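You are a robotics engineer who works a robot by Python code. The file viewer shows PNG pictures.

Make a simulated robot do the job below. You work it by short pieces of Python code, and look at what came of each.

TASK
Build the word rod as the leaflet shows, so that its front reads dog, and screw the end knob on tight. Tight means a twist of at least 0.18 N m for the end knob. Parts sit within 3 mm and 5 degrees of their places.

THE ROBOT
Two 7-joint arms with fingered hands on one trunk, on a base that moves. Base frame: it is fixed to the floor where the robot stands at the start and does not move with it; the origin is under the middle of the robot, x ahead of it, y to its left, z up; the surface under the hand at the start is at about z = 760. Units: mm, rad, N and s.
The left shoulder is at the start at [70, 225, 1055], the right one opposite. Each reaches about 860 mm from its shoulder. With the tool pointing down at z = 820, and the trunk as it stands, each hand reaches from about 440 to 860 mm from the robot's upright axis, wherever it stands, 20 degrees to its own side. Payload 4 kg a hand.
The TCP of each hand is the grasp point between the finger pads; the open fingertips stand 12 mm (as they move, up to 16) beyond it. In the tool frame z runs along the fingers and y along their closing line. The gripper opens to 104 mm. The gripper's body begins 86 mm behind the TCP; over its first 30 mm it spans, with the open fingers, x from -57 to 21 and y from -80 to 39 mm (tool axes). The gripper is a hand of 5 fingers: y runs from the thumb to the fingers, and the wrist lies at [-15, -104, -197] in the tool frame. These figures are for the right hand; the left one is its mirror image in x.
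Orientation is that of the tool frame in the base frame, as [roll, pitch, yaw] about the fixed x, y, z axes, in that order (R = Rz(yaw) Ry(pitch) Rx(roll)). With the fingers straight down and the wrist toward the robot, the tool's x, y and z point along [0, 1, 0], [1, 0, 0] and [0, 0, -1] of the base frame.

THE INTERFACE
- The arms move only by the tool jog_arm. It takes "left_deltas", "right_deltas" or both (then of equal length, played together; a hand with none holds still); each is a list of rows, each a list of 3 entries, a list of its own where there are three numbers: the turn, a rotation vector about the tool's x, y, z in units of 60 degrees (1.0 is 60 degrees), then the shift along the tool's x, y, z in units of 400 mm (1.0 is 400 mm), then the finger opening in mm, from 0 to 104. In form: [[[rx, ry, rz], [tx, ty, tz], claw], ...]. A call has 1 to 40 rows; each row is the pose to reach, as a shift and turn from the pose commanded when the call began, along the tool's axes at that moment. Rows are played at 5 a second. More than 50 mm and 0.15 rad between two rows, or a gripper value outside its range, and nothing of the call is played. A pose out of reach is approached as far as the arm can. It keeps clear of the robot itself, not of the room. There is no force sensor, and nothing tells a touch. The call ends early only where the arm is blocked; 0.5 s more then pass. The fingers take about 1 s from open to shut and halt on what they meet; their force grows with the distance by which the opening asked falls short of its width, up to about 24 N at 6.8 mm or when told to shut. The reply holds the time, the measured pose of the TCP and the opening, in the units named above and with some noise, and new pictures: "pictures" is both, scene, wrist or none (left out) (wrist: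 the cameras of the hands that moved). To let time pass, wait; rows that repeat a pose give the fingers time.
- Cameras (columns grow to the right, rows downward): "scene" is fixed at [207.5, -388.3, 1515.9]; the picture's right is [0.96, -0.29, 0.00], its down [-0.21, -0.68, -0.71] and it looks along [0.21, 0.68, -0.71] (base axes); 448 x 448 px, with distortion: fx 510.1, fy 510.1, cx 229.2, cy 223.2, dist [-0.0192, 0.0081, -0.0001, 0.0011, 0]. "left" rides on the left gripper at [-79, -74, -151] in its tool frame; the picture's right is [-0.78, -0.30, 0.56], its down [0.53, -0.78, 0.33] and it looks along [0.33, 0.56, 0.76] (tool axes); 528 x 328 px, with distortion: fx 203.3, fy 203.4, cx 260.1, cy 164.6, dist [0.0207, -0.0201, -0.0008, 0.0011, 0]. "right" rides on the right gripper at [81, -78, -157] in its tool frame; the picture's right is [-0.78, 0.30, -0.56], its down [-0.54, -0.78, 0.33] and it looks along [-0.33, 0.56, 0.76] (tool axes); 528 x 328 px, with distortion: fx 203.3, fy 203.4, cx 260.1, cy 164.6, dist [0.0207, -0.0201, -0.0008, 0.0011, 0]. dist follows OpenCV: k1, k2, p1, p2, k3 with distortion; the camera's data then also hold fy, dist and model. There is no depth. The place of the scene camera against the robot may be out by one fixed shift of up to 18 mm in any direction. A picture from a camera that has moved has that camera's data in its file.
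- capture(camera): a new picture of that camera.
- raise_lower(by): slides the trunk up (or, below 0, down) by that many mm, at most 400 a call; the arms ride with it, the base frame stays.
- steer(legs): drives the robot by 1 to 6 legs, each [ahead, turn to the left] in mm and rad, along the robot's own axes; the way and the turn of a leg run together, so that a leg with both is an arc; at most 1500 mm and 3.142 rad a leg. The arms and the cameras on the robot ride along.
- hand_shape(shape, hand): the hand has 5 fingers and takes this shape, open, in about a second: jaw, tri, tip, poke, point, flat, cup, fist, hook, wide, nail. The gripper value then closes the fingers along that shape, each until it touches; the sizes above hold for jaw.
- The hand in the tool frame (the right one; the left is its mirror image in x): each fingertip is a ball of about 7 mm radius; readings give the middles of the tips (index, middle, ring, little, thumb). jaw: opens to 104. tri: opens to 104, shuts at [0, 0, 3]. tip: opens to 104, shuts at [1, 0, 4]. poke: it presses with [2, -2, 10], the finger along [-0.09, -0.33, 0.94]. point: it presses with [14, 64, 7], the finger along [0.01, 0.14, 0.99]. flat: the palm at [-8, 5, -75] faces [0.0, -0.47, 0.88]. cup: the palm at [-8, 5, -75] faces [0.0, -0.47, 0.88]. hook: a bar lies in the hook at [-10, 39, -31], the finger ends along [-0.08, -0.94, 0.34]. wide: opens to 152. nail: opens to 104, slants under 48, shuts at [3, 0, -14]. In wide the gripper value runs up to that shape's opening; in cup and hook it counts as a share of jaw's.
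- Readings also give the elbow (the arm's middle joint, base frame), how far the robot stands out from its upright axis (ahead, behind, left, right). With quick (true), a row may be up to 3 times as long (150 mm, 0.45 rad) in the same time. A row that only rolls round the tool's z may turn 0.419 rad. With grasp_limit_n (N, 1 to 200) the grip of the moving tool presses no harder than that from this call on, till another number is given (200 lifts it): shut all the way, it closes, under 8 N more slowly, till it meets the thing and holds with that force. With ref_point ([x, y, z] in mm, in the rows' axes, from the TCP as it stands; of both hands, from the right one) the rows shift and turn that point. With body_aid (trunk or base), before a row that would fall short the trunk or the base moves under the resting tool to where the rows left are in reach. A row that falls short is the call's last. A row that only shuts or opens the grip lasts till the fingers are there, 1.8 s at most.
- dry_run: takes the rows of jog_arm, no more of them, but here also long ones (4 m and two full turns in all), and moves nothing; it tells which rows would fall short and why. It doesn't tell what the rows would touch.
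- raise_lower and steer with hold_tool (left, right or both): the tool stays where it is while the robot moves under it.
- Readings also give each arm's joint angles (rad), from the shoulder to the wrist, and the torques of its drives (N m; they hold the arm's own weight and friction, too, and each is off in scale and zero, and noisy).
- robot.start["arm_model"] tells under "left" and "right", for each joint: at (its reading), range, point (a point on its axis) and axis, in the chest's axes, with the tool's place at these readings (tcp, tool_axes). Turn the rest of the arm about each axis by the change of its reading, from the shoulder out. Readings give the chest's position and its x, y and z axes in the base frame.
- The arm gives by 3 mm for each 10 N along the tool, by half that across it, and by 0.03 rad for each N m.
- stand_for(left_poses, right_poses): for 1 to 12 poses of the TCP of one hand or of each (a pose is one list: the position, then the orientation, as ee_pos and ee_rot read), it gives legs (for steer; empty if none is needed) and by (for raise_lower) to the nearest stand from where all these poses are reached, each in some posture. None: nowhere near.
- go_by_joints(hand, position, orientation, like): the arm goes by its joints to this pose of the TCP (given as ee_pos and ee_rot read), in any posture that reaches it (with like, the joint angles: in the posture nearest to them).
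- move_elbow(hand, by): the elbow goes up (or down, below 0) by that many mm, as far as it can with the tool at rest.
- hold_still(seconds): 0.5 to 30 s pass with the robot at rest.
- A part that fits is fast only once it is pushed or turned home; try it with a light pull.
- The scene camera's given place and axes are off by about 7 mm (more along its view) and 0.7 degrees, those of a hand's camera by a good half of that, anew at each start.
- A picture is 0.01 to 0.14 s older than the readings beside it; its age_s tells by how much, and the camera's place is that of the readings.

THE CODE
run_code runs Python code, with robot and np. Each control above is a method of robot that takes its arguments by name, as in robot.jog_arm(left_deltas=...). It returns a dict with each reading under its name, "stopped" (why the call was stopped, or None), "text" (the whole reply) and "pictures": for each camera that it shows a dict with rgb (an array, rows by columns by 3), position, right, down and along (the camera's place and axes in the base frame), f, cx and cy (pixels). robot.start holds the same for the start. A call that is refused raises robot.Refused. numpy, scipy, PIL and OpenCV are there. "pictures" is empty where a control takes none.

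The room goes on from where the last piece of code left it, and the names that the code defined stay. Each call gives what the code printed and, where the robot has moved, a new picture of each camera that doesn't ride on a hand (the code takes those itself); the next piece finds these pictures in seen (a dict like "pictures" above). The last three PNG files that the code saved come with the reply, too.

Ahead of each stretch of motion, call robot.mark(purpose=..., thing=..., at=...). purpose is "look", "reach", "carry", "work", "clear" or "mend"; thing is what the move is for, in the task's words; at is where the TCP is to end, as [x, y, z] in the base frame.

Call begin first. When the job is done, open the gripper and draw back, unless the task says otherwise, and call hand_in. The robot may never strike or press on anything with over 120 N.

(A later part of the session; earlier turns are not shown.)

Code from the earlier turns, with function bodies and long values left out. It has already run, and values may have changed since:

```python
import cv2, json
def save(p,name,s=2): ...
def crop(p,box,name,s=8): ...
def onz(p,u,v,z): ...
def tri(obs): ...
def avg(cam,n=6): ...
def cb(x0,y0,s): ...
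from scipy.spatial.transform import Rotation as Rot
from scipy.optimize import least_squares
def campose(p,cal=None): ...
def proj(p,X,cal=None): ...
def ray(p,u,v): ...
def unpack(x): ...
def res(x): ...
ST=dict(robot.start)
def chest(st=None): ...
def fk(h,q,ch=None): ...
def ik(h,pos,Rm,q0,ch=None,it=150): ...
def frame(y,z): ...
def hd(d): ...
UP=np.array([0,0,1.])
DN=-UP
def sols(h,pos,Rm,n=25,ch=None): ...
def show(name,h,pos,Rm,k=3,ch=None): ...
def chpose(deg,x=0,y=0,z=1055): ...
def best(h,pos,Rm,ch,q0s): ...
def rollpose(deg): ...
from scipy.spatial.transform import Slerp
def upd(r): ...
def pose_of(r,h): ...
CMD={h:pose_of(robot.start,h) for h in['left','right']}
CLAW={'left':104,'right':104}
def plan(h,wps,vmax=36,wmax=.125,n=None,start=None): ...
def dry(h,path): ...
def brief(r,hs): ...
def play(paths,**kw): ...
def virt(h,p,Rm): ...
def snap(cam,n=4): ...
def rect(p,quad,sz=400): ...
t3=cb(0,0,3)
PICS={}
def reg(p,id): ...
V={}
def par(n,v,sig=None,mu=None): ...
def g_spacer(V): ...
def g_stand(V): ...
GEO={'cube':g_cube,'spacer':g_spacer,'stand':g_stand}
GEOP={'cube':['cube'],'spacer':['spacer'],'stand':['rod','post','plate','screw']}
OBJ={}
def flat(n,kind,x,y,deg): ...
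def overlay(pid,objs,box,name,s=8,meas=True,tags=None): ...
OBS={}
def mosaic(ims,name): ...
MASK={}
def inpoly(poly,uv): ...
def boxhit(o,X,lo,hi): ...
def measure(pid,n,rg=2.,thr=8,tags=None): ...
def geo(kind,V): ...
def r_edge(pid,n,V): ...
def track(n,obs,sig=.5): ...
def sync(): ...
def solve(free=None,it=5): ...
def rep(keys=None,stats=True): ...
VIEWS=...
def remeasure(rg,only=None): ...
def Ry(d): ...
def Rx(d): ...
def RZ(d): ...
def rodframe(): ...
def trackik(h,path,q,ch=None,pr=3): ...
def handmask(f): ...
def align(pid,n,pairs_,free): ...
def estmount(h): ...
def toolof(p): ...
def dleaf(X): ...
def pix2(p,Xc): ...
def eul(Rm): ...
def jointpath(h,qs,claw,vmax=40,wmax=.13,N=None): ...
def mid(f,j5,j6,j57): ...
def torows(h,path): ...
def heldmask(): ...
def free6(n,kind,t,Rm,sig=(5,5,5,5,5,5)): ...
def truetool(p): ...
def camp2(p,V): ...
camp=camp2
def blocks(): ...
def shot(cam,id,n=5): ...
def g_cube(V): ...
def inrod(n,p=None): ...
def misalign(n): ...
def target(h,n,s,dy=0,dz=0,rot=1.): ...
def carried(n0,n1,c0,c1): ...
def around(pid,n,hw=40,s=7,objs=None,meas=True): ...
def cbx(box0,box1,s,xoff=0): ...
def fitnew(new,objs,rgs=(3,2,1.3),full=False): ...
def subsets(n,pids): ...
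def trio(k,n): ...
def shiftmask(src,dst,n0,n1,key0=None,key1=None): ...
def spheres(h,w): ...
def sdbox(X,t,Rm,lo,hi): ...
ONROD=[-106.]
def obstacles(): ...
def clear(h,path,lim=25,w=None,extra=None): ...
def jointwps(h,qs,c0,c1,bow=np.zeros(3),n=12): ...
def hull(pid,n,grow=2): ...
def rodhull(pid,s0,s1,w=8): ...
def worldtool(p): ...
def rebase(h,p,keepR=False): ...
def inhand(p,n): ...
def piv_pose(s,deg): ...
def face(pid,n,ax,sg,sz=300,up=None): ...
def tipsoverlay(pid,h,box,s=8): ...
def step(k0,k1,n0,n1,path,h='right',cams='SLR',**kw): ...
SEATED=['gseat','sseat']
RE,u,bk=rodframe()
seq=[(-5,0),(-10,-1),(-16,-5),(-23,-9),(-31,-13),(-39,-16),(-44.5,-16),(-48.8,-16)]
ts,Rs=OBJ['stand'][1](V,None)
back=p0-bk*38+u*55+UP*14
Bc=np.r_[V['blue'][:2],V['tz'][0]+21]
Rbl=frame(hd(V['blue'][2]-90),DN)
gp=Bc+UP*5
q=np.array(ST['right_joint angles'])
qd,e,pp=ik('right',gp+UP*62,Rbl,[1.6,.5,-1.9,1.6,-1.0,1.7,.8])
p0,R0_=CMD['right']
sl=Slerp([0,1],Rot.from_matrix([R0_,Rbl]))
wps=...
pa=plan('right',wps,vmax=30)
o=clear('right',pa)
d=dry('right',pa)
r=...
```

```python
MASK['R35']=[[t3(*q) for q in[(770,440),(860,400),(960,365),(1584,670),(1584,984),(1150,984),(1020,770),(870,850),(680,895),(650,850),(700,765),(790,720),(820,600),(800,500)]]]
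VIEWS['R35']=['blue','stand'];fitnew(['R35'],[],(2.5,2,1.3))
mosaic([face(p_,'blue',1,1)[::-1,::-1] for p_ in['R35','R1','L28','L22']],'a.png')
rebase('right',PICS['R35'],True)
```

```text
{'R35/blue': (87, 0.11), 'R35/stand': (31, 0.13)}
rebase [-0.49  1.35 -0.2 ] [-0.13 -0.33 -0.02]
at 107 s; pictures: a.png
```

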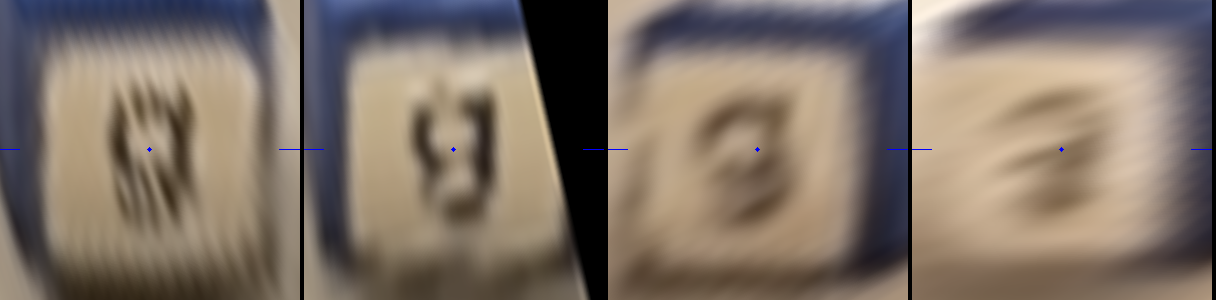

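```python
Bc=np.r_[V['blue'][:2],V['tz'][0]+21];gp=Bc+UP*5
r=play({'right':plan('right',[(gp+UP*30,Rbl,64),(gp,Rbl,60)],vmax=16)+[(gp,Rbl,0)]},grasp_limit_n=200);print(r['right_fingertips'])
R36=shot('right','R36');crop(R36,(170,110,370,300),'a.png',4)
TABLE=[];RE,u,bk=rodframe();Ri=frame(bk,DN);pt=RE+48*u+UP*5
h0=V['blue'][2]-90;h1=V['stand'][3]+90
wps=[(gp+UP*28,frame(hd(h0+3),DN),0),(np.array([458,80,858.]),frame(hd(h0+.4*(h1-h0)),DN),0),(pt+u*22+UP*5,frame(hd(h0+.88*(h1-h0)),DN),0),(pt,Ri,0)]
pa=plan('right',wps,vmax=26,wmax=.135);print(len(pa));o=clear('right',pa[3:-3],w=38,extra=[[0,0,5,34]]);d=dry('right',pa);trackik('right',pa,np.array(ST['right_joint angles']),pr=5)
```

```text
t 112.3 stopped None
right [449.1  41.2 787.2] err [-0.34 -1.62  0.12] deg [-0.26 -0.24  0.03] w 35.6 q [1.539, 0.557, -1.733, 1.604, -1.07, 1.752, 1.0] elb [484.9, -194.2, 1042.8]
[[9.3, 22.2, 3.5], [-9.4, 22.5, 3.8], [-24.7, -7.2, -58.1], [-35.9, -8.3, -63.4], [-0.2, -29.4, 2.6]]
25
clearance {'rod': (17.6, 'row', 18, 'sph', 23)}
every row is in reach
right fingertips at the last pose, as now bent (base frame): [[482.0, 198.0, 850.0], [487.0, 180.0, 850.0], [463.0, 157.0, 912.0], [465.0, 146.0, 918.0], [436.0, 175.0, 851.0]]
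0 [ 1.55  0.55 -1.73  1.6  -1.06  1.77  0.99] 0.000 [ 487. -197. 1044.] [534. 106. 992.]
5 [ 1.68  0.43 -1.74  1.63 -1.12  1.98  0.62] 0.000 [ 486. -156. 1082.] [ 491.  152. 1043.]
10 [ 1.81  0.3  -1.86  1.71 -1.32  1.97  0.08] 0.000 [ 474. -116. 1125.] [ 429.  184. 1055.]
15 [ 1.85  0.26 -1.87  1.84 -1.63  1.88 -0.43] 0.000 [ 469. -106. 1138.] [ 380.  180. 1056.]
20 [ 1.88  0.31 -1.89  1.96 -1.91  1.62 -0.95] 0.000 [ 470. -122. 1146.] [ 363.  156. 1056.]
24 [ 1.88  0.36 -1.9   2.01 -2.04  1.41 -1.26] 0.000 [ 473. -138. 1143.] [ 367.  139. 1051.]
at 112 s; pictures: scene, a.png
```

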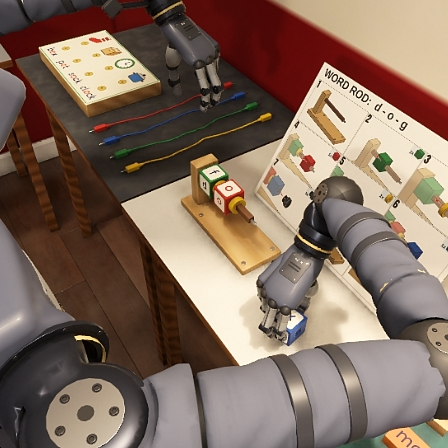

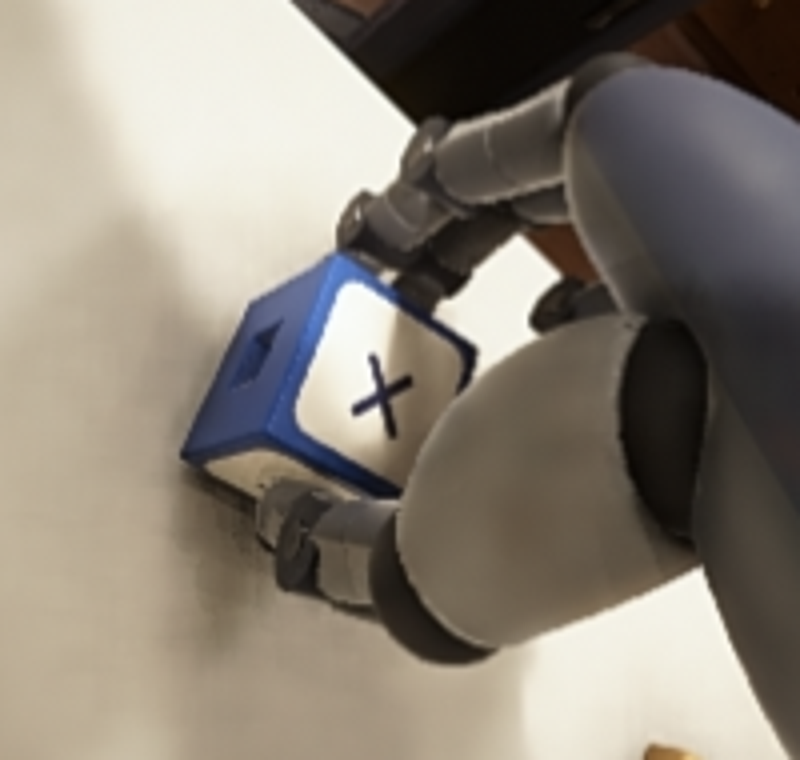

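```python
robot.mark(purpose='carry',thing='blue letter cube',at=(RE-21*u+UP*5).round().tolist())
r=play({'right':pa});print(r['right_fingertips'])
trio(37,None);t,Rm=worldtool(PICS['R37']);free6('b37','cube',t+Rm@[0,-1.5,5],Rm@Rbl.T@RZ(V['blue'][2]));V['pp_L37'][:]=V['pp_L31']
mosaic([around('S37','b37',35,6),around('L37','b37',30,8),around('R37','b37',50,6)],'a.png');overlay('R37',['stand','rseat'],(0,0,528,328),'b.png',2);
```

```text
t 117.8 stopped None
right [460.1 183.2 854.7] err [-2.7   0.79  1.21] deg [ 0.19 -0.04  0.05] w 30.4 q [1.977, 0.314, -2.014, 2.011, -1.993, 1.306, -1.201] elb [461.3, -130.0, 1179.5]
[[9.3, 22.2, 3.5], [-7.8, 23.3, 5.5], [-24.6, -5.2, -65.2], [-37.4, -4.9, -69.9], [-0.2, -29.4, 2.6]]
S37 (np.int64(231), np.int64(200), np.int64(301), np.int64(270)) 6
L37 (np.int64(270), np.int64(57), np.int64(330), np.int64(117)) 8
R37 (np.int64(202), np.int64(157), np.int64(302), np.int64(257)) 6
at 118 s; pictures: scene, a.png, b.png
```

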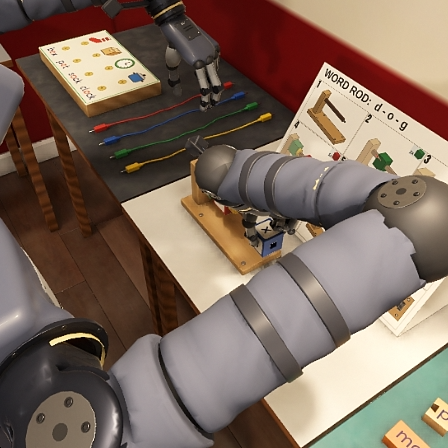

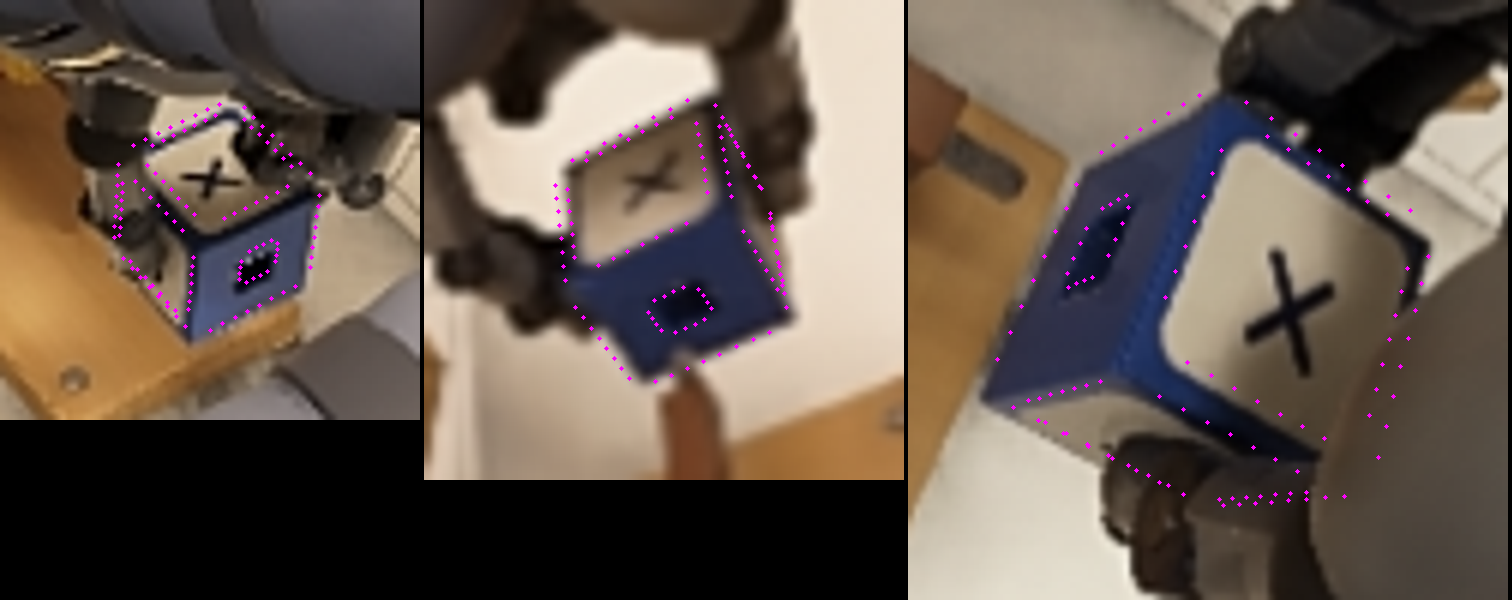

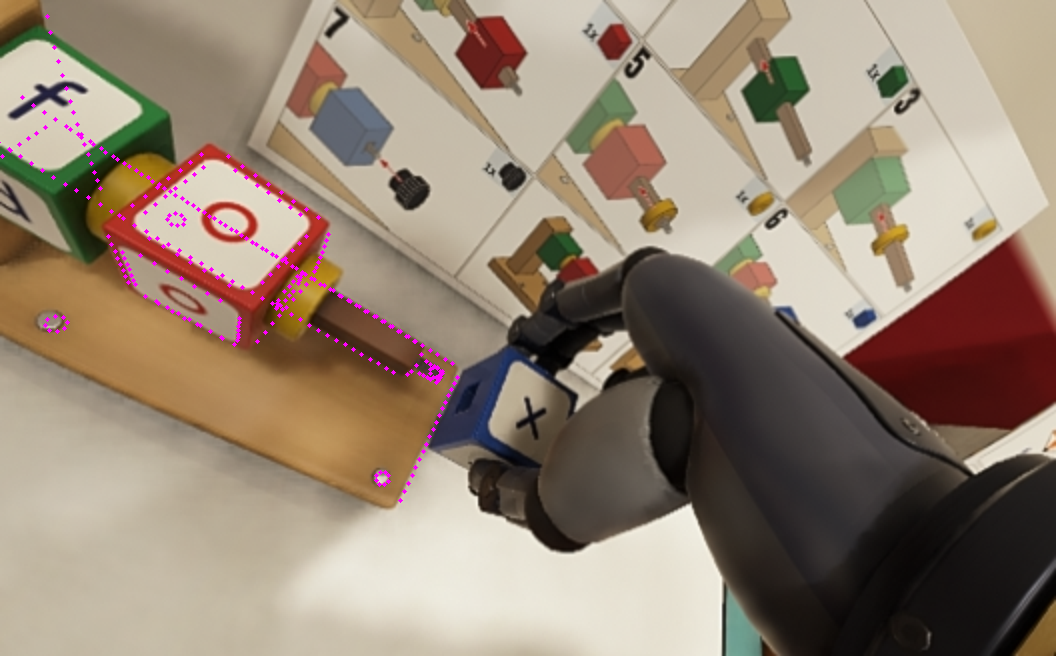

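```python
f1=cbx(231,200,6);f2=cbx(270,57,8,424);f3=cbx(202,157,6,908)
MASK['S37']=[[f1(*q) for q in[(60,110),(135,130),(140,180),(170,230),(165,290),(100,270)]],[f1(*q) for q in[(240,105),(420,110),(400,210),(330,190),(270,185),(235,150)]],[f1(*q) for q in[(-300,-300),(700,-300),(700,130),(330,115),(250,90),(60,60)]]]
MASK['L37']=[[f2(*q) for q in[(424,130),(500,200),(575,235),(600,345),(424,300)]],[f2(*q) for q in[(715,0),(820,0),(815,220),(770,225),(720,150)]],MASK['L31'][1]]
MASK['R37']=[[f3(*q) for q in[(1210,90),(1225,10),(1500,-200),(3000,500),(3000,1500),(1900,1200),(1500,800),(1130,600),(1090,480),(1110,425),(1200,435),(1310,460),(1340,380),(1410,300),(1435,245),(1370,190),(1290,130),(1250,95)]]]
for pid in['L37','R37']:
    MASK[pid,'stand']=[hull(pid,x,2) for x in['gseat','rseat','b37','sseat2','sseat']]
MASK['L37','rseat']=MASK['L31','rseat'];MASK['R37','rseat']=[hull('R37','sseat2',0)];MASK['R37','gseat']=[hull('R37','sseat',0),hull('R37','rseat',0)];MASK['L37','b37']=[rodhull('L37',-45,12,7)]
VIEWS.update({'S37':['b37'],'L37':['stand','rseat','b37'],'R37':['b37','stand','rseat','gseat']})
fitnew(['S37','L37','R37'],['b37'],(3,2.5,2,1.3),True);print(misalign('b37')[:2]);subsets('b37',['S37','L37','R37'])
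mosaic([around('S37','b37',35,6),around('L37','b37',30,8),around('R37','b37',50,6,['b37','stand'])],'a.png')
```

```text
{'S37/b37': (80, 0.11), 'L37/stand': (124, 0.12), 'L37/rseat': (77, 0.14), 'L37/b37': (73, 0.17), 'R37/b37': (79, 0.08), 'R37/stand': (59, 0.15), 'R37/rseat': (90, 0.14), 'R37/gseat': (49, 0.12)}
(array([47.99, -2.53, -0.88]), array([-0.53,  1.58, -0.72]))
without S37 (array([47.91, -2.64, -0.68]), array([-0.62,  1.49, -0.77]))
without L37 (array([47.96, -2.54, -0.9 ]), array([-0.6 ,  1.71, -0.67]))
without R37 (array([48.17, -2.49, -0.79]), array([-0.14,  1.16, -1.17]))
S37 (np.int64(230), np.int64(202), np.int64(300), np.int64(272)) 6
L37 (np.int64(271), np.int64(56), np.int64(331), np.int64(116)) 8
R37 (np.int64(201), np.int64(160), np.int64(301), np.int64(260)) 6
at 118 s; pictures: a.png
```

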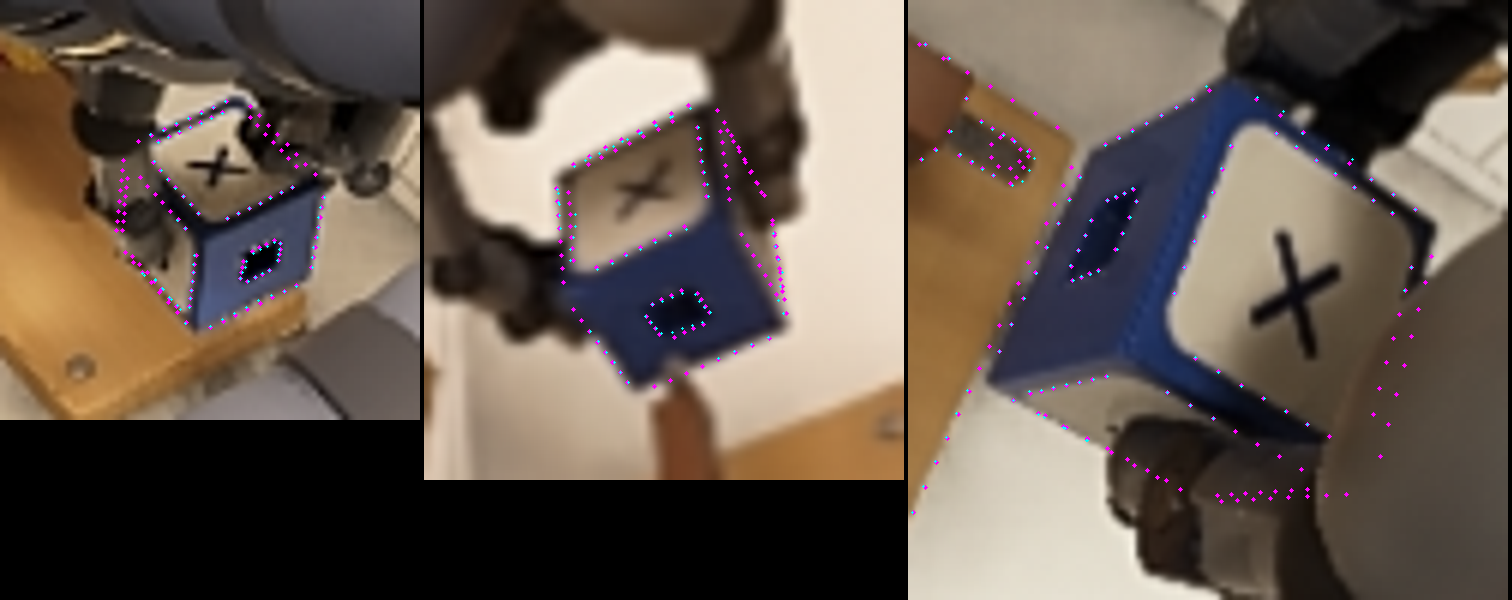

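```python
pA,RA=target('right','b37',37);pB,_=target('right','b37',25)
r=step(37,38,'b37','b38',plan('right',[(pA,RA,0),(pB,RA,0)],vmax=8))
def fixL(k): MASK[f'L{k}']=MASK[f'L{k}'][:-1]+[MASK['L31'][1]];MASK[f'L{k}','rseat']=MASK['L31','rseat'];V[f'pp_L{k}'][:]=V['pp_L37']
fixL(38)
fitnew(['S38','L38','R38'],['b38'],(2.5,2,1.3));print(misalign('b38')[:2]);subsets('b38',['S38','L38','R38'])
mosaic([around('S38','b38',35,6),around('L38','b38',30,8),around('R38','b38',50,6,['b38','stand'])],'a.png')
```

```text
t 119.1 stopped None
right [459.1 207.1 854.2] err [ 0.31  1.73 -0.18] deg [-0.07 -0.05 -0.21] w 30.4 q [1.967, 0.227, -1.998, 1.93, -1.965, 1.33, -1.223] elb [457.8, -99.4, 1175.4]
{'S38/b38': (80, 0.08), 'L38/stand': (118, 0.12), 'L38/rseat': (71, 0.15), 'L38/b38': (62, 0.15), 'R38/b38': (74, 0.1), 'R38/stand': (44, 0.15), 'R38/rseat': (88, 0.1), 'R38/gseat': (82, 0.14)}
(array([24.44,  1.06, -0.22]), array([-0.04, -0.19, -0.68]))
without S38 (array([24.24,  0.78,  0.14]), array([-0.33, -0.18, -0.88]))
without L38 (array([24.41,  1.06, -0.25]), array([-0.08, -0.1 , -0.62]))
without R38 (array([24.65,  1.23, -0.1 ]), array([ 0.46, -0.59, -1.37]))
S38 (np.int64(224), np.int64(192), np.int64(294), np.int64(262)) 6
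L38 (np.int64(270), np.int64(66), np.int64(330), np.int64(126)) 8
R38 (np.int64(201), np.int64(159), np.int64(301), np.int64(259)) 6
at 119 s; pictures: scene, a.png
```

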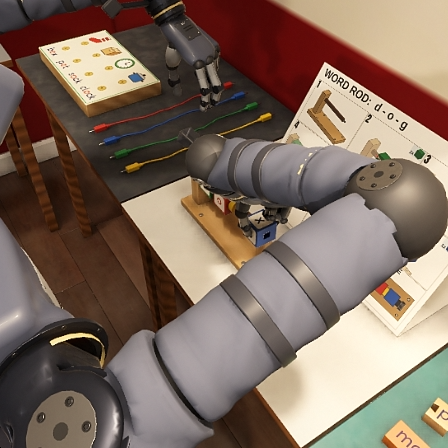

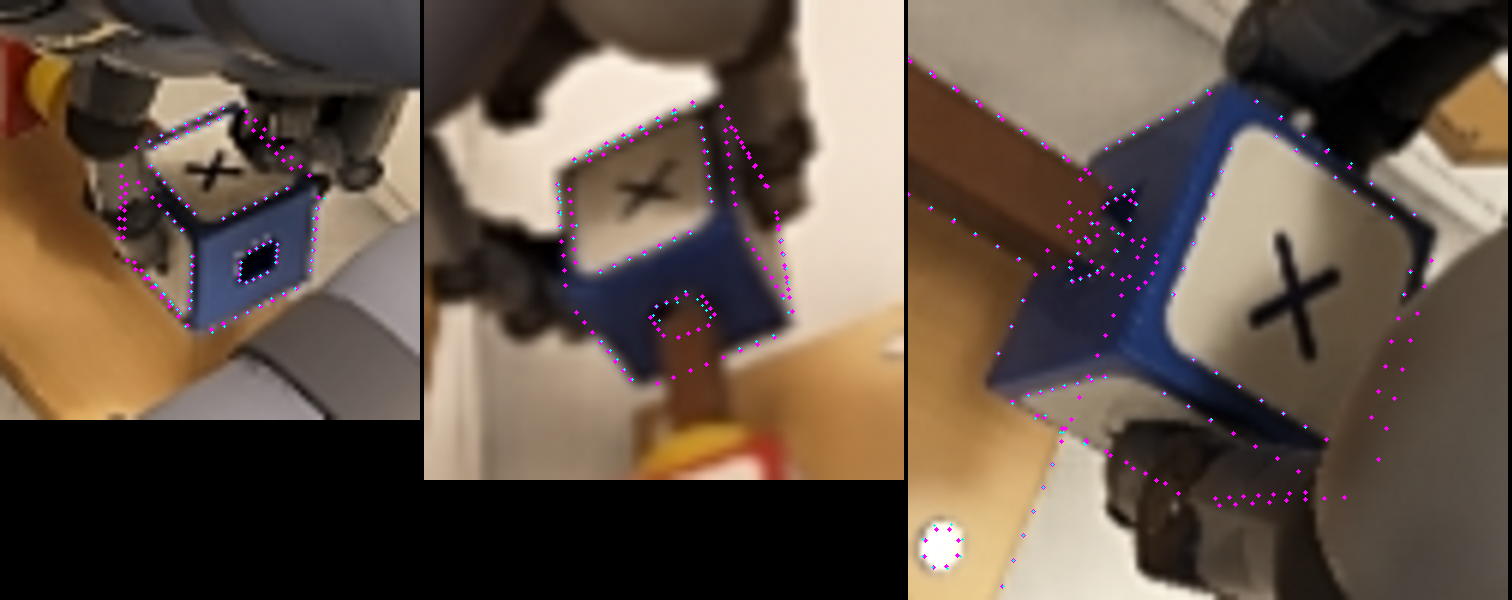

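```python
pA,RA=target('right','b38',23.5,rot=.7);pB,_=target('right','b38',10,rot=.7)
r=step(38,39,'b38','b39',[(pA+(pB-pA)*f,RA,0) for f in(0,.1,.28,.52,.8,1)]);fixL(39);print(r['right_fingertips'],r['right_joint torques'])
fitnew(['S39','L39','R39'],['b39'],(2.5,2,1.3));print(misalign('b39')[:2])
mosaic([around('S39','b39',35,6),around('L39','b39',30,8),around('R39','b39',50,6)],'a.png')
```

```text
t 120.6 stopped None
right [454.  218.6 855.5] err [ 0.22 -0.36  0.89] deg [-0.18  0.06 -0.06] w 30.7 q [1.962, 0.194, -1.986, 1.901, -1.957, 1.333, -1.229] elb [452.1, -90.7, 1173.4]
[[9.3, 22.2, 3.5], [-7.8, 23.3, 5.5], [-24.6, -5.2, -65.2], [-37.4, -4.9, -69.9], [2.2, -28.5, 2.6]] [16.36, 1.46, 6.9, -2.73, -0.89, 0.31, 0.25]
{'S39/b39': (81, 0.09), 'L39/stand': (106, 0.12), 'L39/rseat': (72, 0.15), 'L39/b39': (53, 0.14), 'R39/b39': (59, 0.07), 'R39/stand': (44, 0.18), 'R39/rseat': (93, 0.12), 'R39/gseat': (90, 0.21)}
(array([11.71, -0.41,  0.82]), array([-0.24, -0.84, -0.33]))
S39 (np.int64(219), np.int64(188), np.int64(289), np.int64(258)) 6
L39 (np.int64(271), np.int64(70), np.int64(331), np.int64(130)) 8
R39 (np.int64(201), np.int64(159), np.int64(301), np.int64(259)) 6
at 121 s; pictures: scene, a.png
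```

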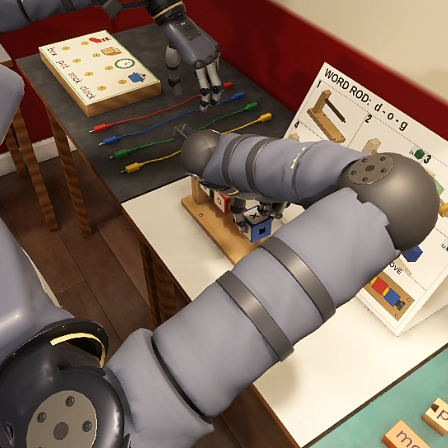

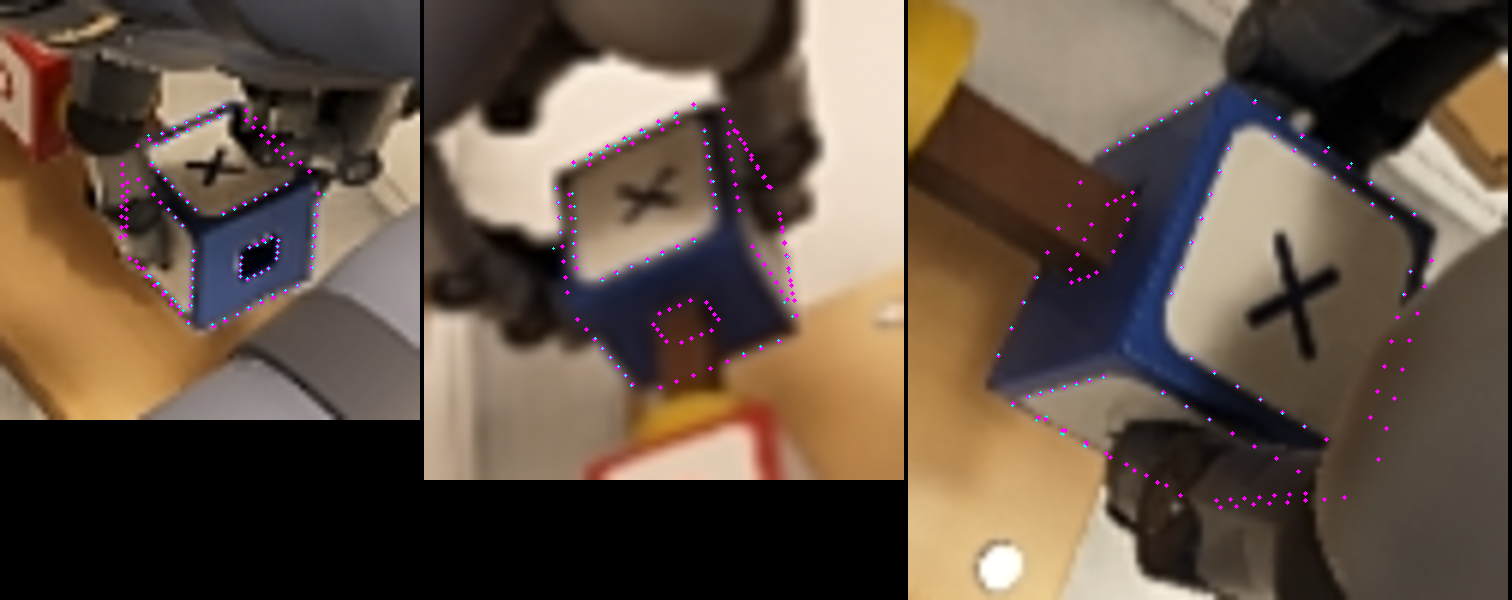

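```python
pA,RA=target('right','b39',7,rot=.5);pB,_=target('right','b39',-23,rot=.5)
r=step(39,40,'b39','b40',[(pA+(pB-pA)*f,RA,0) for f in(0,.25,.55,.78,.92,1)]);fixL(40);print(r['right_fingertips'],r['right_joint torques'])
V['b40'][3:]+=2.5*u
for pid in['L40','R40']: MASK[pid,'b40']=[hull(pid,'sseat2',1),hull(pid,'rseat',0)]
fitnew(['S40','L40','R40'],['b40'],(2.5,2,1.3));print(misalign('b40')[:2])
mosaic([around('S40','b40',35,6),around('L40','b40',30,8),around('R40','b40',50,6)],'a.png');save(PICS['R40'],'b.png',2)
```

```text
t 122.1 stopped None
right [445.3 249.3 854.5] err [ 0.71 -3.1   0.7 ] deg [-0.28 -0.25 -0.04] w 30.6 q [1.937, 0.103, -1.965, 1.808, -1.943, 1.342, -1.236] elb [444.0, -59.8, 1169.1]
[[9.3, 22.2, 3.5], [-7.8, 23.3, 5.5], [-24.6, -5.2, -65.2], [-37.4, -4.9, -69.9], [0.4, -28.2, 4.0]] [15.37, -0.82, 8.41, -2.69, -0.85, -0.96, 0.3]
{'S40/b40': (86, 0.14), 'L40/stand': (102, 0.13), 'L40/rseat': (65, 0.17), 'L40/b40': (44, 0.13), 'R40/b40': (47, 0.11), 'R40/stand': (52, 0.29), 'R40/rseat': (68, 0.11), 'R40/gseat': (88, 0.14)}
(array([-19.73,  -0.34,  -0.32]), array([ 0.28, -0.1 ,  0.39]))
S40 (np.int64(209), np.int64(178), np.int64(279), np.int64(248)) 6
L40 (np.int64(274), np.int64(85), np.int64(334), np.int64(145)) 8
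R40 (np.int64(202), np.int64(159), np.int64(302), np.int64(259)) 6
at 122 s; pictures: scene, a.png, b.png
```

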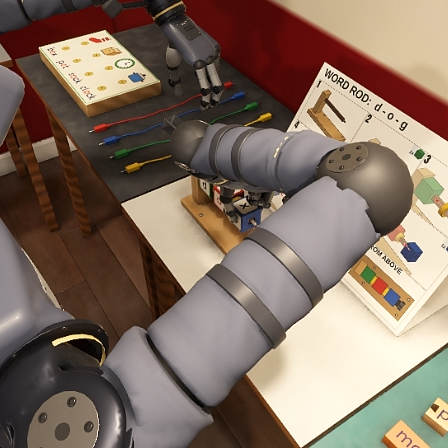

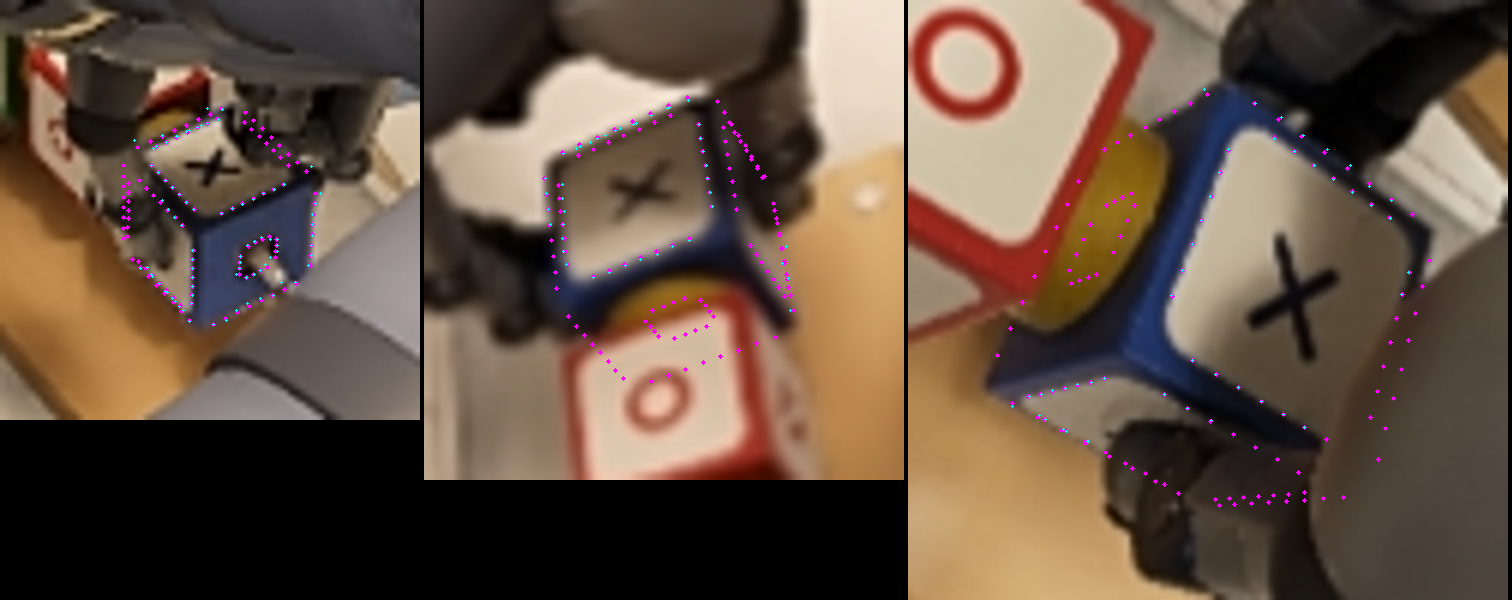

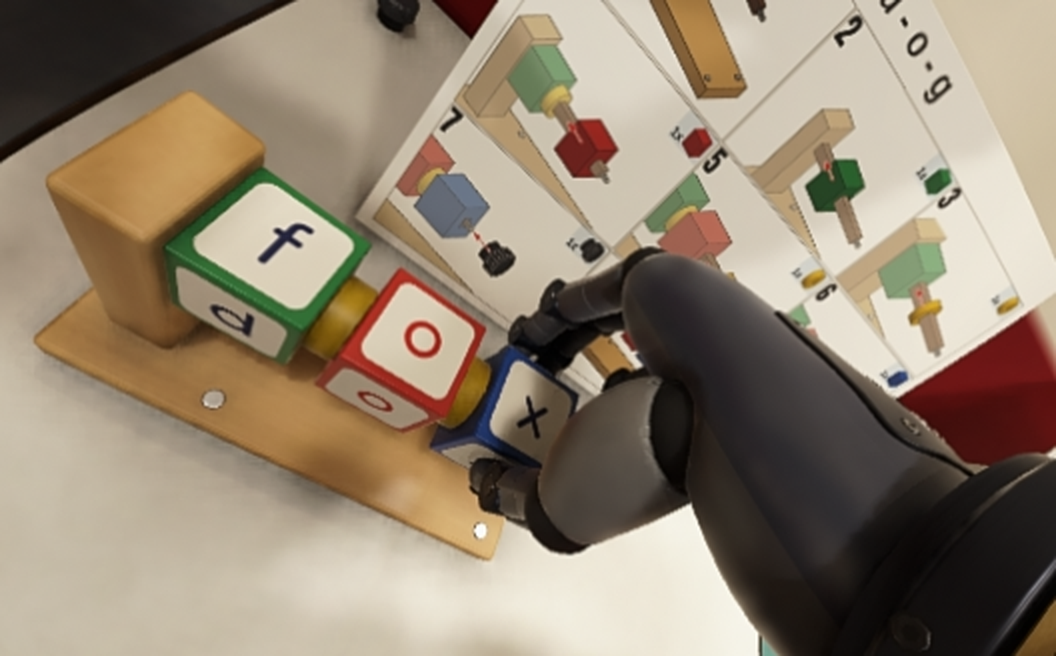

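```python
par('knobd',[15,13,10,11,.8],[2,3,2,3,.5])
def g_knob(V):
    Rh_,Hh,Ru,Hu,r=V['knobd'];g=Geo()   # origin at the hub's open face, z toward the head
    g.circ([0,0,Hu+Hh-r],2,Rh_-r,40,1,1,'rim',r);g.circ([0,0,Hu+r],2,Rh_-r,40,-1,1,'rim2',r);g.cyl([0,0,Hu+1.5],[0,0,Hu+Hh-1.5],Rh_,5,'side')
    g.circ([0,0,.4],2,Ru-.4,28,-1,1,'hubrim',.4);g.cyl([0,0,1],[0,0,Hu-1],Ru,5,'hubside')
    return g.done()
GEO['knob']=g_knob;GEOP['knob']=['knobd']
par('knob',[678,514],[20,20]);OBJ['knob']=('knob',lambda V,p:(np.array([V['knob'][0],V['knob'][1],V['tz'][0]]),np.eye(3)),['knob','tz'])
_measure=measure
def measure(pid,n,rg=2.,thr=8,tags=None):
    _measure(pid,n,rg,thr,tags)
    if OBJ[n][0]=='knob' and (pid,n) in OBS:
        p=PICS[pid];ob=OBS[pid,n];g=geo('knob',V);t,Rm=OBJ[n][1](V,p);Rh_,Hh,Ru,Hu,r=V['knobd'];th_=np.arange(24)*np.pi/12
        def hl(R_,z0,z1): return cv2.convexHull(np.float32(pj(p,np.array([[R_*np.cos(a_),R_*np.sin(a_),z] for a_ in th_ for z in(z0,z1)])@Rm.T+t,V)))[:,0]
        uv=pj(p,pts(g,Rm.T@(camp(p,V)[0]-t),ob['idx'])@Rm.T+t,V);hub=np.isin(g.tag[ob['idx']],['hubrim','hubside'])
        keep=~np.where(hub,inpoly(hl(Rh_+.8,Hu-.8,Hu+Hh),uv),inpoly(hl(Ru+.8,0,Hu+.8),uv))
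        OBS[pid,n]={k:v[keep] for k,v in ob.items()};OBS[pid,n]['sig'][:]=.4
for pid in['L0','L22','L23','R40']: VIEWS[pid]=VIEWS[pid]+['knob']
for rg in(4,3,2,1.5):
    for pid in['L0','L22','L23','R40']: measure(pid,'knob',rg)
    solve(['knob','knobd'],3)
rep(['knob','knobd'],False)
def aroundk(pid,n,hw,s):
    t,Rm=OBJ[n][1](V,PICS[pid]);q=pj(PICS[pid],t+Rm[:,2]*12,V)[0].astype(int);box=(q[0]-hw,q[1]-hw,q[0]+hw,q[1]+hw);print(pid,[int(x) for x in box],s);return overlay(pid,[n],box,None,s)
mosaic([aroundk(p_,'knob',18,10) for p_ in['L0','L22','L23','R40']],'a.png')
# wall: top of the red band
def band(pid,cols,rows):
    im=PICS[pid]['rgb'].astype(float);red=(im[...,0]>2.5*im[...,1])&(im[...,0]>40);out=[]
    for c_ in cols:
        col=red[rows[0]:rows[1],c_];i=np.argmax(col)
        if col.any() and i>2 and im[rows[0]+i-5,c_,1]>90: out.append((pid,c_,rows[0]+i-1.5))
    return out
W=band('S0',range(280,365,10),(0,70))+band('L0',range(175,275,10),(0,150))+band('R0',range(160,310,15),(0,110))+band('L29',range(108,160,6),(0,200))
def wres(x): return [(lambda o,d:((o+d*(x[2]-o[2])/d[2])@hd(x[0])-x[1])*abs(d[2]))(*ray(PICS[i],a_,b_)) for i,a_,b_ in W]
def ray(p,u_,v_):
    K=np.array([[p['f'],0,p['cx']],[0,p['fy'],p['cy']],[0,0,1]]);xy=cv2.undistortPointsIter(np.array([[[u_,v_]]],float),K,np.array(p['dist'],float),None,None,(3,50,1e-9))[0,0]
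    o,M=camp(p,V);d=M@np.array([xy[0],xy[1],1]);return o,d/np.linalg.norm(d)
sw=least_squares(wres,[15.5,880,950],loss='soft_l1');print(len(W),sw.x,np.array(wres(sw.x)))
print('knob',V['knob']@hd(sw.x[0])[:2],'table edge',np.array([737.5,548.5])@hd(sw.x[0])[:2])
```

```text
knob [674.55 513.67] +- [0.21 0.07]
knobd [16.78 12.4  11.76 12.56  1.23] +- [0.09 0.61 0.15 0.43 0.45]
L0 [248, 144, 284, 180] 10
L22 [220, 278, 256, 314] 10
L23 [203, 278, 239, 314] 10
R40 [179, -15, 215, 21] 10
35 [ 15.86 872.7  996.06] [ 0.87  0.62  0.38  0.14 -0.09 -0.32  0.79  0.57  0.35 -0.19  0.25 -0.58 -0.2  -1.07 -0.72 -0.39 -0.07 -0.86 -0.48  0.14  0.4  -0.72 -0.31  0.17
 -0.93 -0.41  0.11  0.61  1.09  0.18  0.26  0.34  0.44  0.59  0.37]
knob 789.2373751565348 table edge 859.3108033443743
at 122 s; pictures: a.png
```

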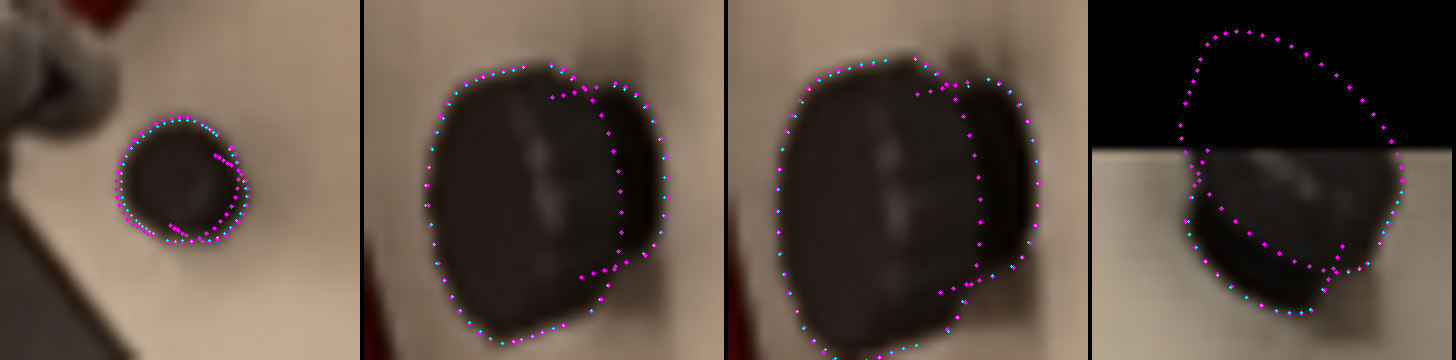

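```python
_obst=obstacles
def obstacles():
    o=_obst();o['wall']=(hd(15.86)*872.7,RZ(15.86),[0,-2000,0],[100,2000,2000]);return o
ONROD[0]=1.5
Kp=np.r_[V['knob'],V['tz'][0]+22.6];RE,u,bk=rodframe()
for hh in(-15,0,10,20,30): print(hh,end=' ');clear('right',[(Kp+UP*z,frame(hd(hh),DN),50) for z in(0,40,80)],lim=60)
A1=[[1.5,.3,-1.5+d,1.2,-1.9+e,1.5,f] for d in(-.5,0,.5) for e in (0,.9) for f in (-1,0)]
A2=[[q1_,1.1,q3_,2.1,q5_,.9,-.6] for q1_,q3_ in((.3,-.4),(.9,-.9),(1.5,-1.5),(2,-2)) for q5_ in(-2.2,-1.2)]
for deg,fw in((58,0),(64,0),(70,0),(56,40),(62,40)):
    c_=hd(deg)*fw;ch=chpose(deg,c_[0],c_[1]);print('--- base',deg,fw)
    for hh in(5,15):
        o=best('right',Kp,frame(hd(hh),DN),ch,A1);print(' pick',hh,None if o is None else ('m%.2f'%o[0],np.round(o[1],2).tolist(),o[2][3].round().tolist(),o[2][5].round().tolist()))
    for rl in(-10,45,90,135):
        o=best('right',RE+28*u,rollpose(rl),ch,A2);print(' roll',rl,None if o is None else ('m%.2f'%o[0],np.round(o[1],2).tolist(),o[2][3].round().tolist(),o[2][5].round().tolist()))
for rl in(-30,-15,0,120,135,150,165): print(rl,end=' ');clear('right',[(RE+24*u,rollpose(rl),44)],lim=45)
```

```text
-15 clearance {'table': (11.7, 'row', 0, 'sph', 0), 'wall': (28.7, 'row', 2, 'sph', 4), 'leaflet': (46.2, 'row', 2, 'sph', 18)}
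0 clearance {'table': (11.7, 'row', 0, 'sph', 0), 'leaflet': (40.6, 'row', 1, 'sph', 19), 'wall': (26.3, 'row', 2, 'sph', 4)}
10 clearance {'table': (11.7, 'row', 0, 'sph', 0), 'leaflet': (29.0, 'row', 1, 'sph', 19), 'wall': (26.5, 'row', 2, 'sph', 4)}
20 clearance {'table': (11.7, 'row', 0, 'sph', 0), 'leaflet': (17.8, 'row', 1, 'sph', 19), 'wall': (26.7, 'row', 0, 'sph', 5)}
30 clearance {'table': (11.7, 'row', 0, 'sph', 0), 'leaflet': (0.5, 'row', 0, 'sph', 20), 'wall': (26.5, 'row', 2, 'sph', 5)}
--- base 58 0
 pick 5 None
 pick 15 ('m0.14', [1.48, 0.1, -1.88, 0.18, -1.81, 1.02, -2.14], [415.0, 210.0, 1019.0], [578.0, 472.0, 981.0])
 roll -10 ('m0.03', [-0.72, 0.55, 0.26, 2.27, -2.83, -0.11, -1.44], [288.0, -298.0, 834.0], [415.0, -16.0, 816.0])
 roll 45 ('m0.05', [-0.99, 1.04, 0.51, 2.46, -2.63, 0.39, -0.38], [407.0, -318.0, 953.0], [430.0, -11.0, 912.0])
 roll 90 ('m0.20', [0.44, 1.85, -1.02, 2.31, -0.59, 0.2, -1.31], [489.0, -250.0, 1126.0], [497.0, 8.0, 953.0])
 roll 135 ('m0.50', [-0.61, 1.24, 0.42, 2.01, -0.8, 1.06, -0.5], [472.0, -263.0, 962.0], [572.0, 29.0, 933.0])
--- base 64 0
 pick 5 ('m0.47', [1.54, 0.35, -1.95, 0.51, -1.88, 1.16, -1.78], [457.0, 207.0, 1039.0], [572.0, 490.0, 981.0])
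 pick 15 ('m0.63', [1.49, 0.46, -1.68, 0.66, -2.11, 1.14, -1.9], [482.0, 180.0, 1027.0], [578.0, 472.0, 981.0])
 roll -10 ('m0.03', [-0.87, 0.47, 0.39, 2.29, -2.83, -0.18, -1.42], [282.0, -294.0, 854.0], [415.0, -16.0, 816.0])
 roll 45 ('m0.03', [-1.12, 0.81, 0.67, 2.48, -2.39, 0.37, -0.69], [374.0, -315.0, 946.0], [431.0, -11.0, 912.0])
 roll 90 ('m0.17', [0.77, 1.98, -1.41, 2.34, -0.38, 0.22, -1.57], [479.0, -241.0, 1138.0], [497.0, 8.0, 953.0])
 roll 135 ('m0.46', [0.69, 1.85, -1.3, 2.05, -0.14, 0.84, -1.12], [505.0, -215.0, 1113.0], [572.0, 29.0, 933.0])
--- base 70 0
 pick 5 ('m0.74', [1.53, 0.61, -1.79, 0.77, -2.07, 1.25, -1.68], [494.0, 195.0, 1039.0], [572.0, 490.0, 981.0])
 pick 15 ('m0.78', [1.53, 0.68, -1.79, 0.87, -2.08, 1.15, -1.8], [508.0, 175.0, 1041.0], [578.0, 472.0, 981.0])
 roll -10 ('m0.03', [-1.0, 0.38, 0.5, 2.3, -2.83, -0.26, -1.39], [275.0, -286.0, 876.0], [415.0, -16.0, 816.0])
 roll 45 None
 roll 90 ('m0.15', [0.97, 2.13, -1.66, 2.36, -0.31, 0.27, -1.69], [463.0, -235.0, 1144.0], [497.0, 8.0, 953.0])
 roll 135 ('m0.44', [0.6, 2.0, -1.38, 2.07, 0.06, 0.87, -1.36], [504.0, -177.0, 1155.0], [572.0, 29.0, 933.0])
--- base 56 40
 pick 5 ('m0.60', [1.52, 0.26, -1.8, 0.63, -2.05, 1.24, -1.71], [483.0, 197.0, 1034.0], [572.0, 490.0, 981.0])
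 pick 15 ('m0.73', [1.5, 0.35, -1.71, 0.76, -2.13, 1.18, -1.84], [503.0, 175.0, 1029.0], [578.0, 472.0, 981.0])
 roll -10 ('m0.03', [-0.84, 0.55, 0.27, 2.32, -2.83, -0.18, -1.46], [285.0, -295.0, 854.0], [415.0, -16.0, 816.0])
 roll 45 None
 roll 90 ('m0.12', [0.55, 1.89, -1.17, 2.39, -0.57, 0.19, -1.4], [491.0, -246.0, 1133.0], [497.0, 8.0, 953.0])
 roll 135 ('m0.41', [-0.72, 1.17, 0.53, 2.1, -0.85, 1.09, -0.48], [466.0, -262.0, 953.0], [572.0, 29.0, 933.0])
--- base 62 40
 pick 5 ('m0.73', [1.54, 0.49, -1.81, 0.87, -2.08, 1.28, -1.61], [514.0, 191.0, 1042.0], [572.0, 490.0, 981.0])
 pick 15 ('m0.76', [1.55, 0.56, -1.81, 0.96, -2.09, 1.18, -1.73], [527.0, 172.0, 1044.0], [578.0, 472.0, 981.0])
 roll -10 ('m0.03', [-0.99, 0.47, 0.4, 2.33, -2.83, -0.27, -1.43], [278.0, -287.0, 879.0], [415.0, -16.0, 816.0])
 roll 45 None
 roll 90 ('m0.11', [0.84, 2.04, -1.53, 2.41, -0.38, 0.24, -1.64], [473.0, -237.0, 1143.0], [497.0, 8.0, 953.0])
 roll 135 ('m0.39', [0.43, 1.93, -1.16, 2.13, 0.0, 0.83, -1.32], [513.0, -187.0, 1148.0], [572.0, 29.0, 933.0])
-30 clearance {'rod': (14.3, 'row', 0, 'sph', 14), 'plate': (41.6, 'row', 0, 'sph', 9), 'parts': (10.5, 'row', 0, 'sph', 0), 'table': (-24.4, 'row', 0, 'sph', 20)}
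-15 clearance {'rod': (15.4, 'row', 0, 'sph', 14), 'plate': (34.2, 'row', 0, 'sph', 9), 'parts': (11.4, 'row', 0, 'sph', 0), 'table': (-0.8, 'row', 0, 'sph', 20)}
0 clearance {'rod': (16.3, 'row', 0, 'sph', 14), 'plate': (29.4, 'row', 0, 'sph', 9), 'parts': (12.5, 'row', 0, 'sph', 14), 'table': (25.6, 'row', 0, 'sph', 20)}
120 clearance {'rod': (14.3, 'row', 0, 'sph', 14), 'plate': (25.3, 'row', 0, 'sph', 4), 'parts': (10.6, 'row', 0, 'sph', 1), 'table': (34.6, 'row', 0, 'sph', 4), 'leaflet': (22.5, 'row', 0, 'sph', 21)}
135 clearance {'rod': (14.0, 'row', 0, 'sph', 14), 'plate': (29.5, 'row', 0, 'sph', 4), 'parts': (10.5, 'row', 0, 'sph', 14), 'table': (39.7, 'row', 0, 'sph', 4), 'leaflet': (5.1, 'row', 0, 'sph', 21)}
150 clearance {'rod': (14.3, 'row', 0, 'sph', 14), 'plate': (36.4, 'row', 0, 'sph', 4), 'parts': (10.5, 'row', 0, 'sph', 0), 'table': (32.5, 'row', 0, 'sph', 21), 'leaflet': (-5.6, 'row', 0, 'sph', 21)}
165 clearance {'rod': (15.4, 'row', 0, 'sph', 14), 'parts': (11.4, 'row', 0, 'sph', 0), 'table': (5.6, 'row', 0, 'sph', 21), 'leaflet': (-8.9, 'row', 0, 'sph', 21)}
at 122 s; pictures: none, as the robot has not moved
```

```python
free6('bseat','cube',*OBJ['b40'][1](V,None),(1,1,1,.5,.5,.5));SEATED.append('bseat')
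p0,R0_=CMD['right'];up_=p0+UP*85-u*12;CLAW['right']=58
pa=[(p0+u*1.5,R0_,58)];pa=[(p0,R0_,58)]+plan('right',[(p0+UP*45+u*1.5,R0_,58),(up_,R0_,54)],vmax=28)
# posture checks for the later strokes and the reach
ch25=chest();q=np.array(ST['right_joint angles'])
pth=plan('right',[(RE+70*u+UP*20,rollpose(45),0),(RE+36*u,rollpose(5),0)],start=(RE+30*u+UP*90,frame(hd(5),DN)));qq=trackik('right',pth,q,ch25,pr=5)
for k in range(2):
    qq=trackik('right',[(RE+30*u,rollpose(a_),0) for a_ in list(range(5,126,10))+list(range(115,4,-10))],qq,ch25,pr=6)
robot.mark(purpose='clear',thing='blue letter cube',at=up_.round().tolist())
r=play({'right':pa})
trio(41,None);save(PICS['R41'],'a.png',2)
```

```text
0 [ 2.08  0.26 -1.86  1.89 -1.75  1.49 -1.18] 0.000 [ 445. -119. 1211.] [ 359.  169. 1135.]
5 [ 1.91  0.67 -1.82  2.1  -1.87  1.14 -0.92] 0.000 [ 471. -241. 1143.] [ 416.   61. 1097.]
10 [ 1.59  0.97 -1.77  2.19 -2.14  0.65 -0.61] 0.000 [ 451. -329. 1058.] [ 444.  -22. 1009.]
15 [ 0.9   1.02 -1.33  2.17 -2.83  0.36 -0.24] 0.000 [ 409. -359.  943.] [430. -51. 907.]
20 [ 0.27  0.67 -0.73  2.05 -2.83  0.24 -1.13] 0.000 [ 317. -318.  804.] [412. -25. 843.]
0 [ 0.27  0.65 -0.73  2.05 -2.83  0.26 -1.14] 0.000 [ 316. -312.  800.] [411. -19. 843.]
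6 [ 0.59  0.7  -0.77  2.06 -2.02  0.92 -0.72] 0.000 [ 384. -295.  848.] [457.  -6. 937.]
12 [ 0.76  0.56 -0.73  1.66 -1.3   1.37 -0.36] 0.000 [ 415. -240.  860.] [558.  23. 943.]
18 [ 0.59  0.71 -0.77  2.06 -2.02  0.91 -0.72] 0.000 [ 386. -295.  849.] [457.  -6. 937.]
24 [ 0.27  0.65 -0.73  2.05 -2.83  0.26 -1.14] 0.000 [ 316. -312.  800.] [411. -19. 843.]
0 [ 0.27  0.65 -0.73  2.05 -2.83  0.26 -1.14] 0.000 [ 316. -312.  800.] [411. -19. 843.]
6 [ 0.59  0.7  -0.77  2.06 -2.02  0.92 -0.72] 0.000 [ 384. -295.  848.] [457.  -6. 937.]
12 [ 0.76  0.56 -0.73  1.66 -1.3   1.37 -0.36] 0.000 [ 415. -240.  860.] [558.  23. 943.]
18 [ 0.59  0.71 -0.78  2.06 -2.02  0.91 -0.72] 0.000 [ 386. -295.  849.] [457.  -6. 937.]
24 [ 0.27  0.65 -0.73  2.05 -2.83  0.26 -1.14] 0.000 [ 316. -312.  800.] [411. -19. 843.]
t 124.6 stopped None
right [440.7 265.7 939.6] err [-0.58  1.77  0.8 ] deg [-0.24 -0.18  0.07] w 52.9 q [2.073, 0.101, -1.847, 1.731, -1.765, 1.405, -1.381] elb [428.6, -65.2, 1210.3]
at 125 s; pictures: scene, a.png
```

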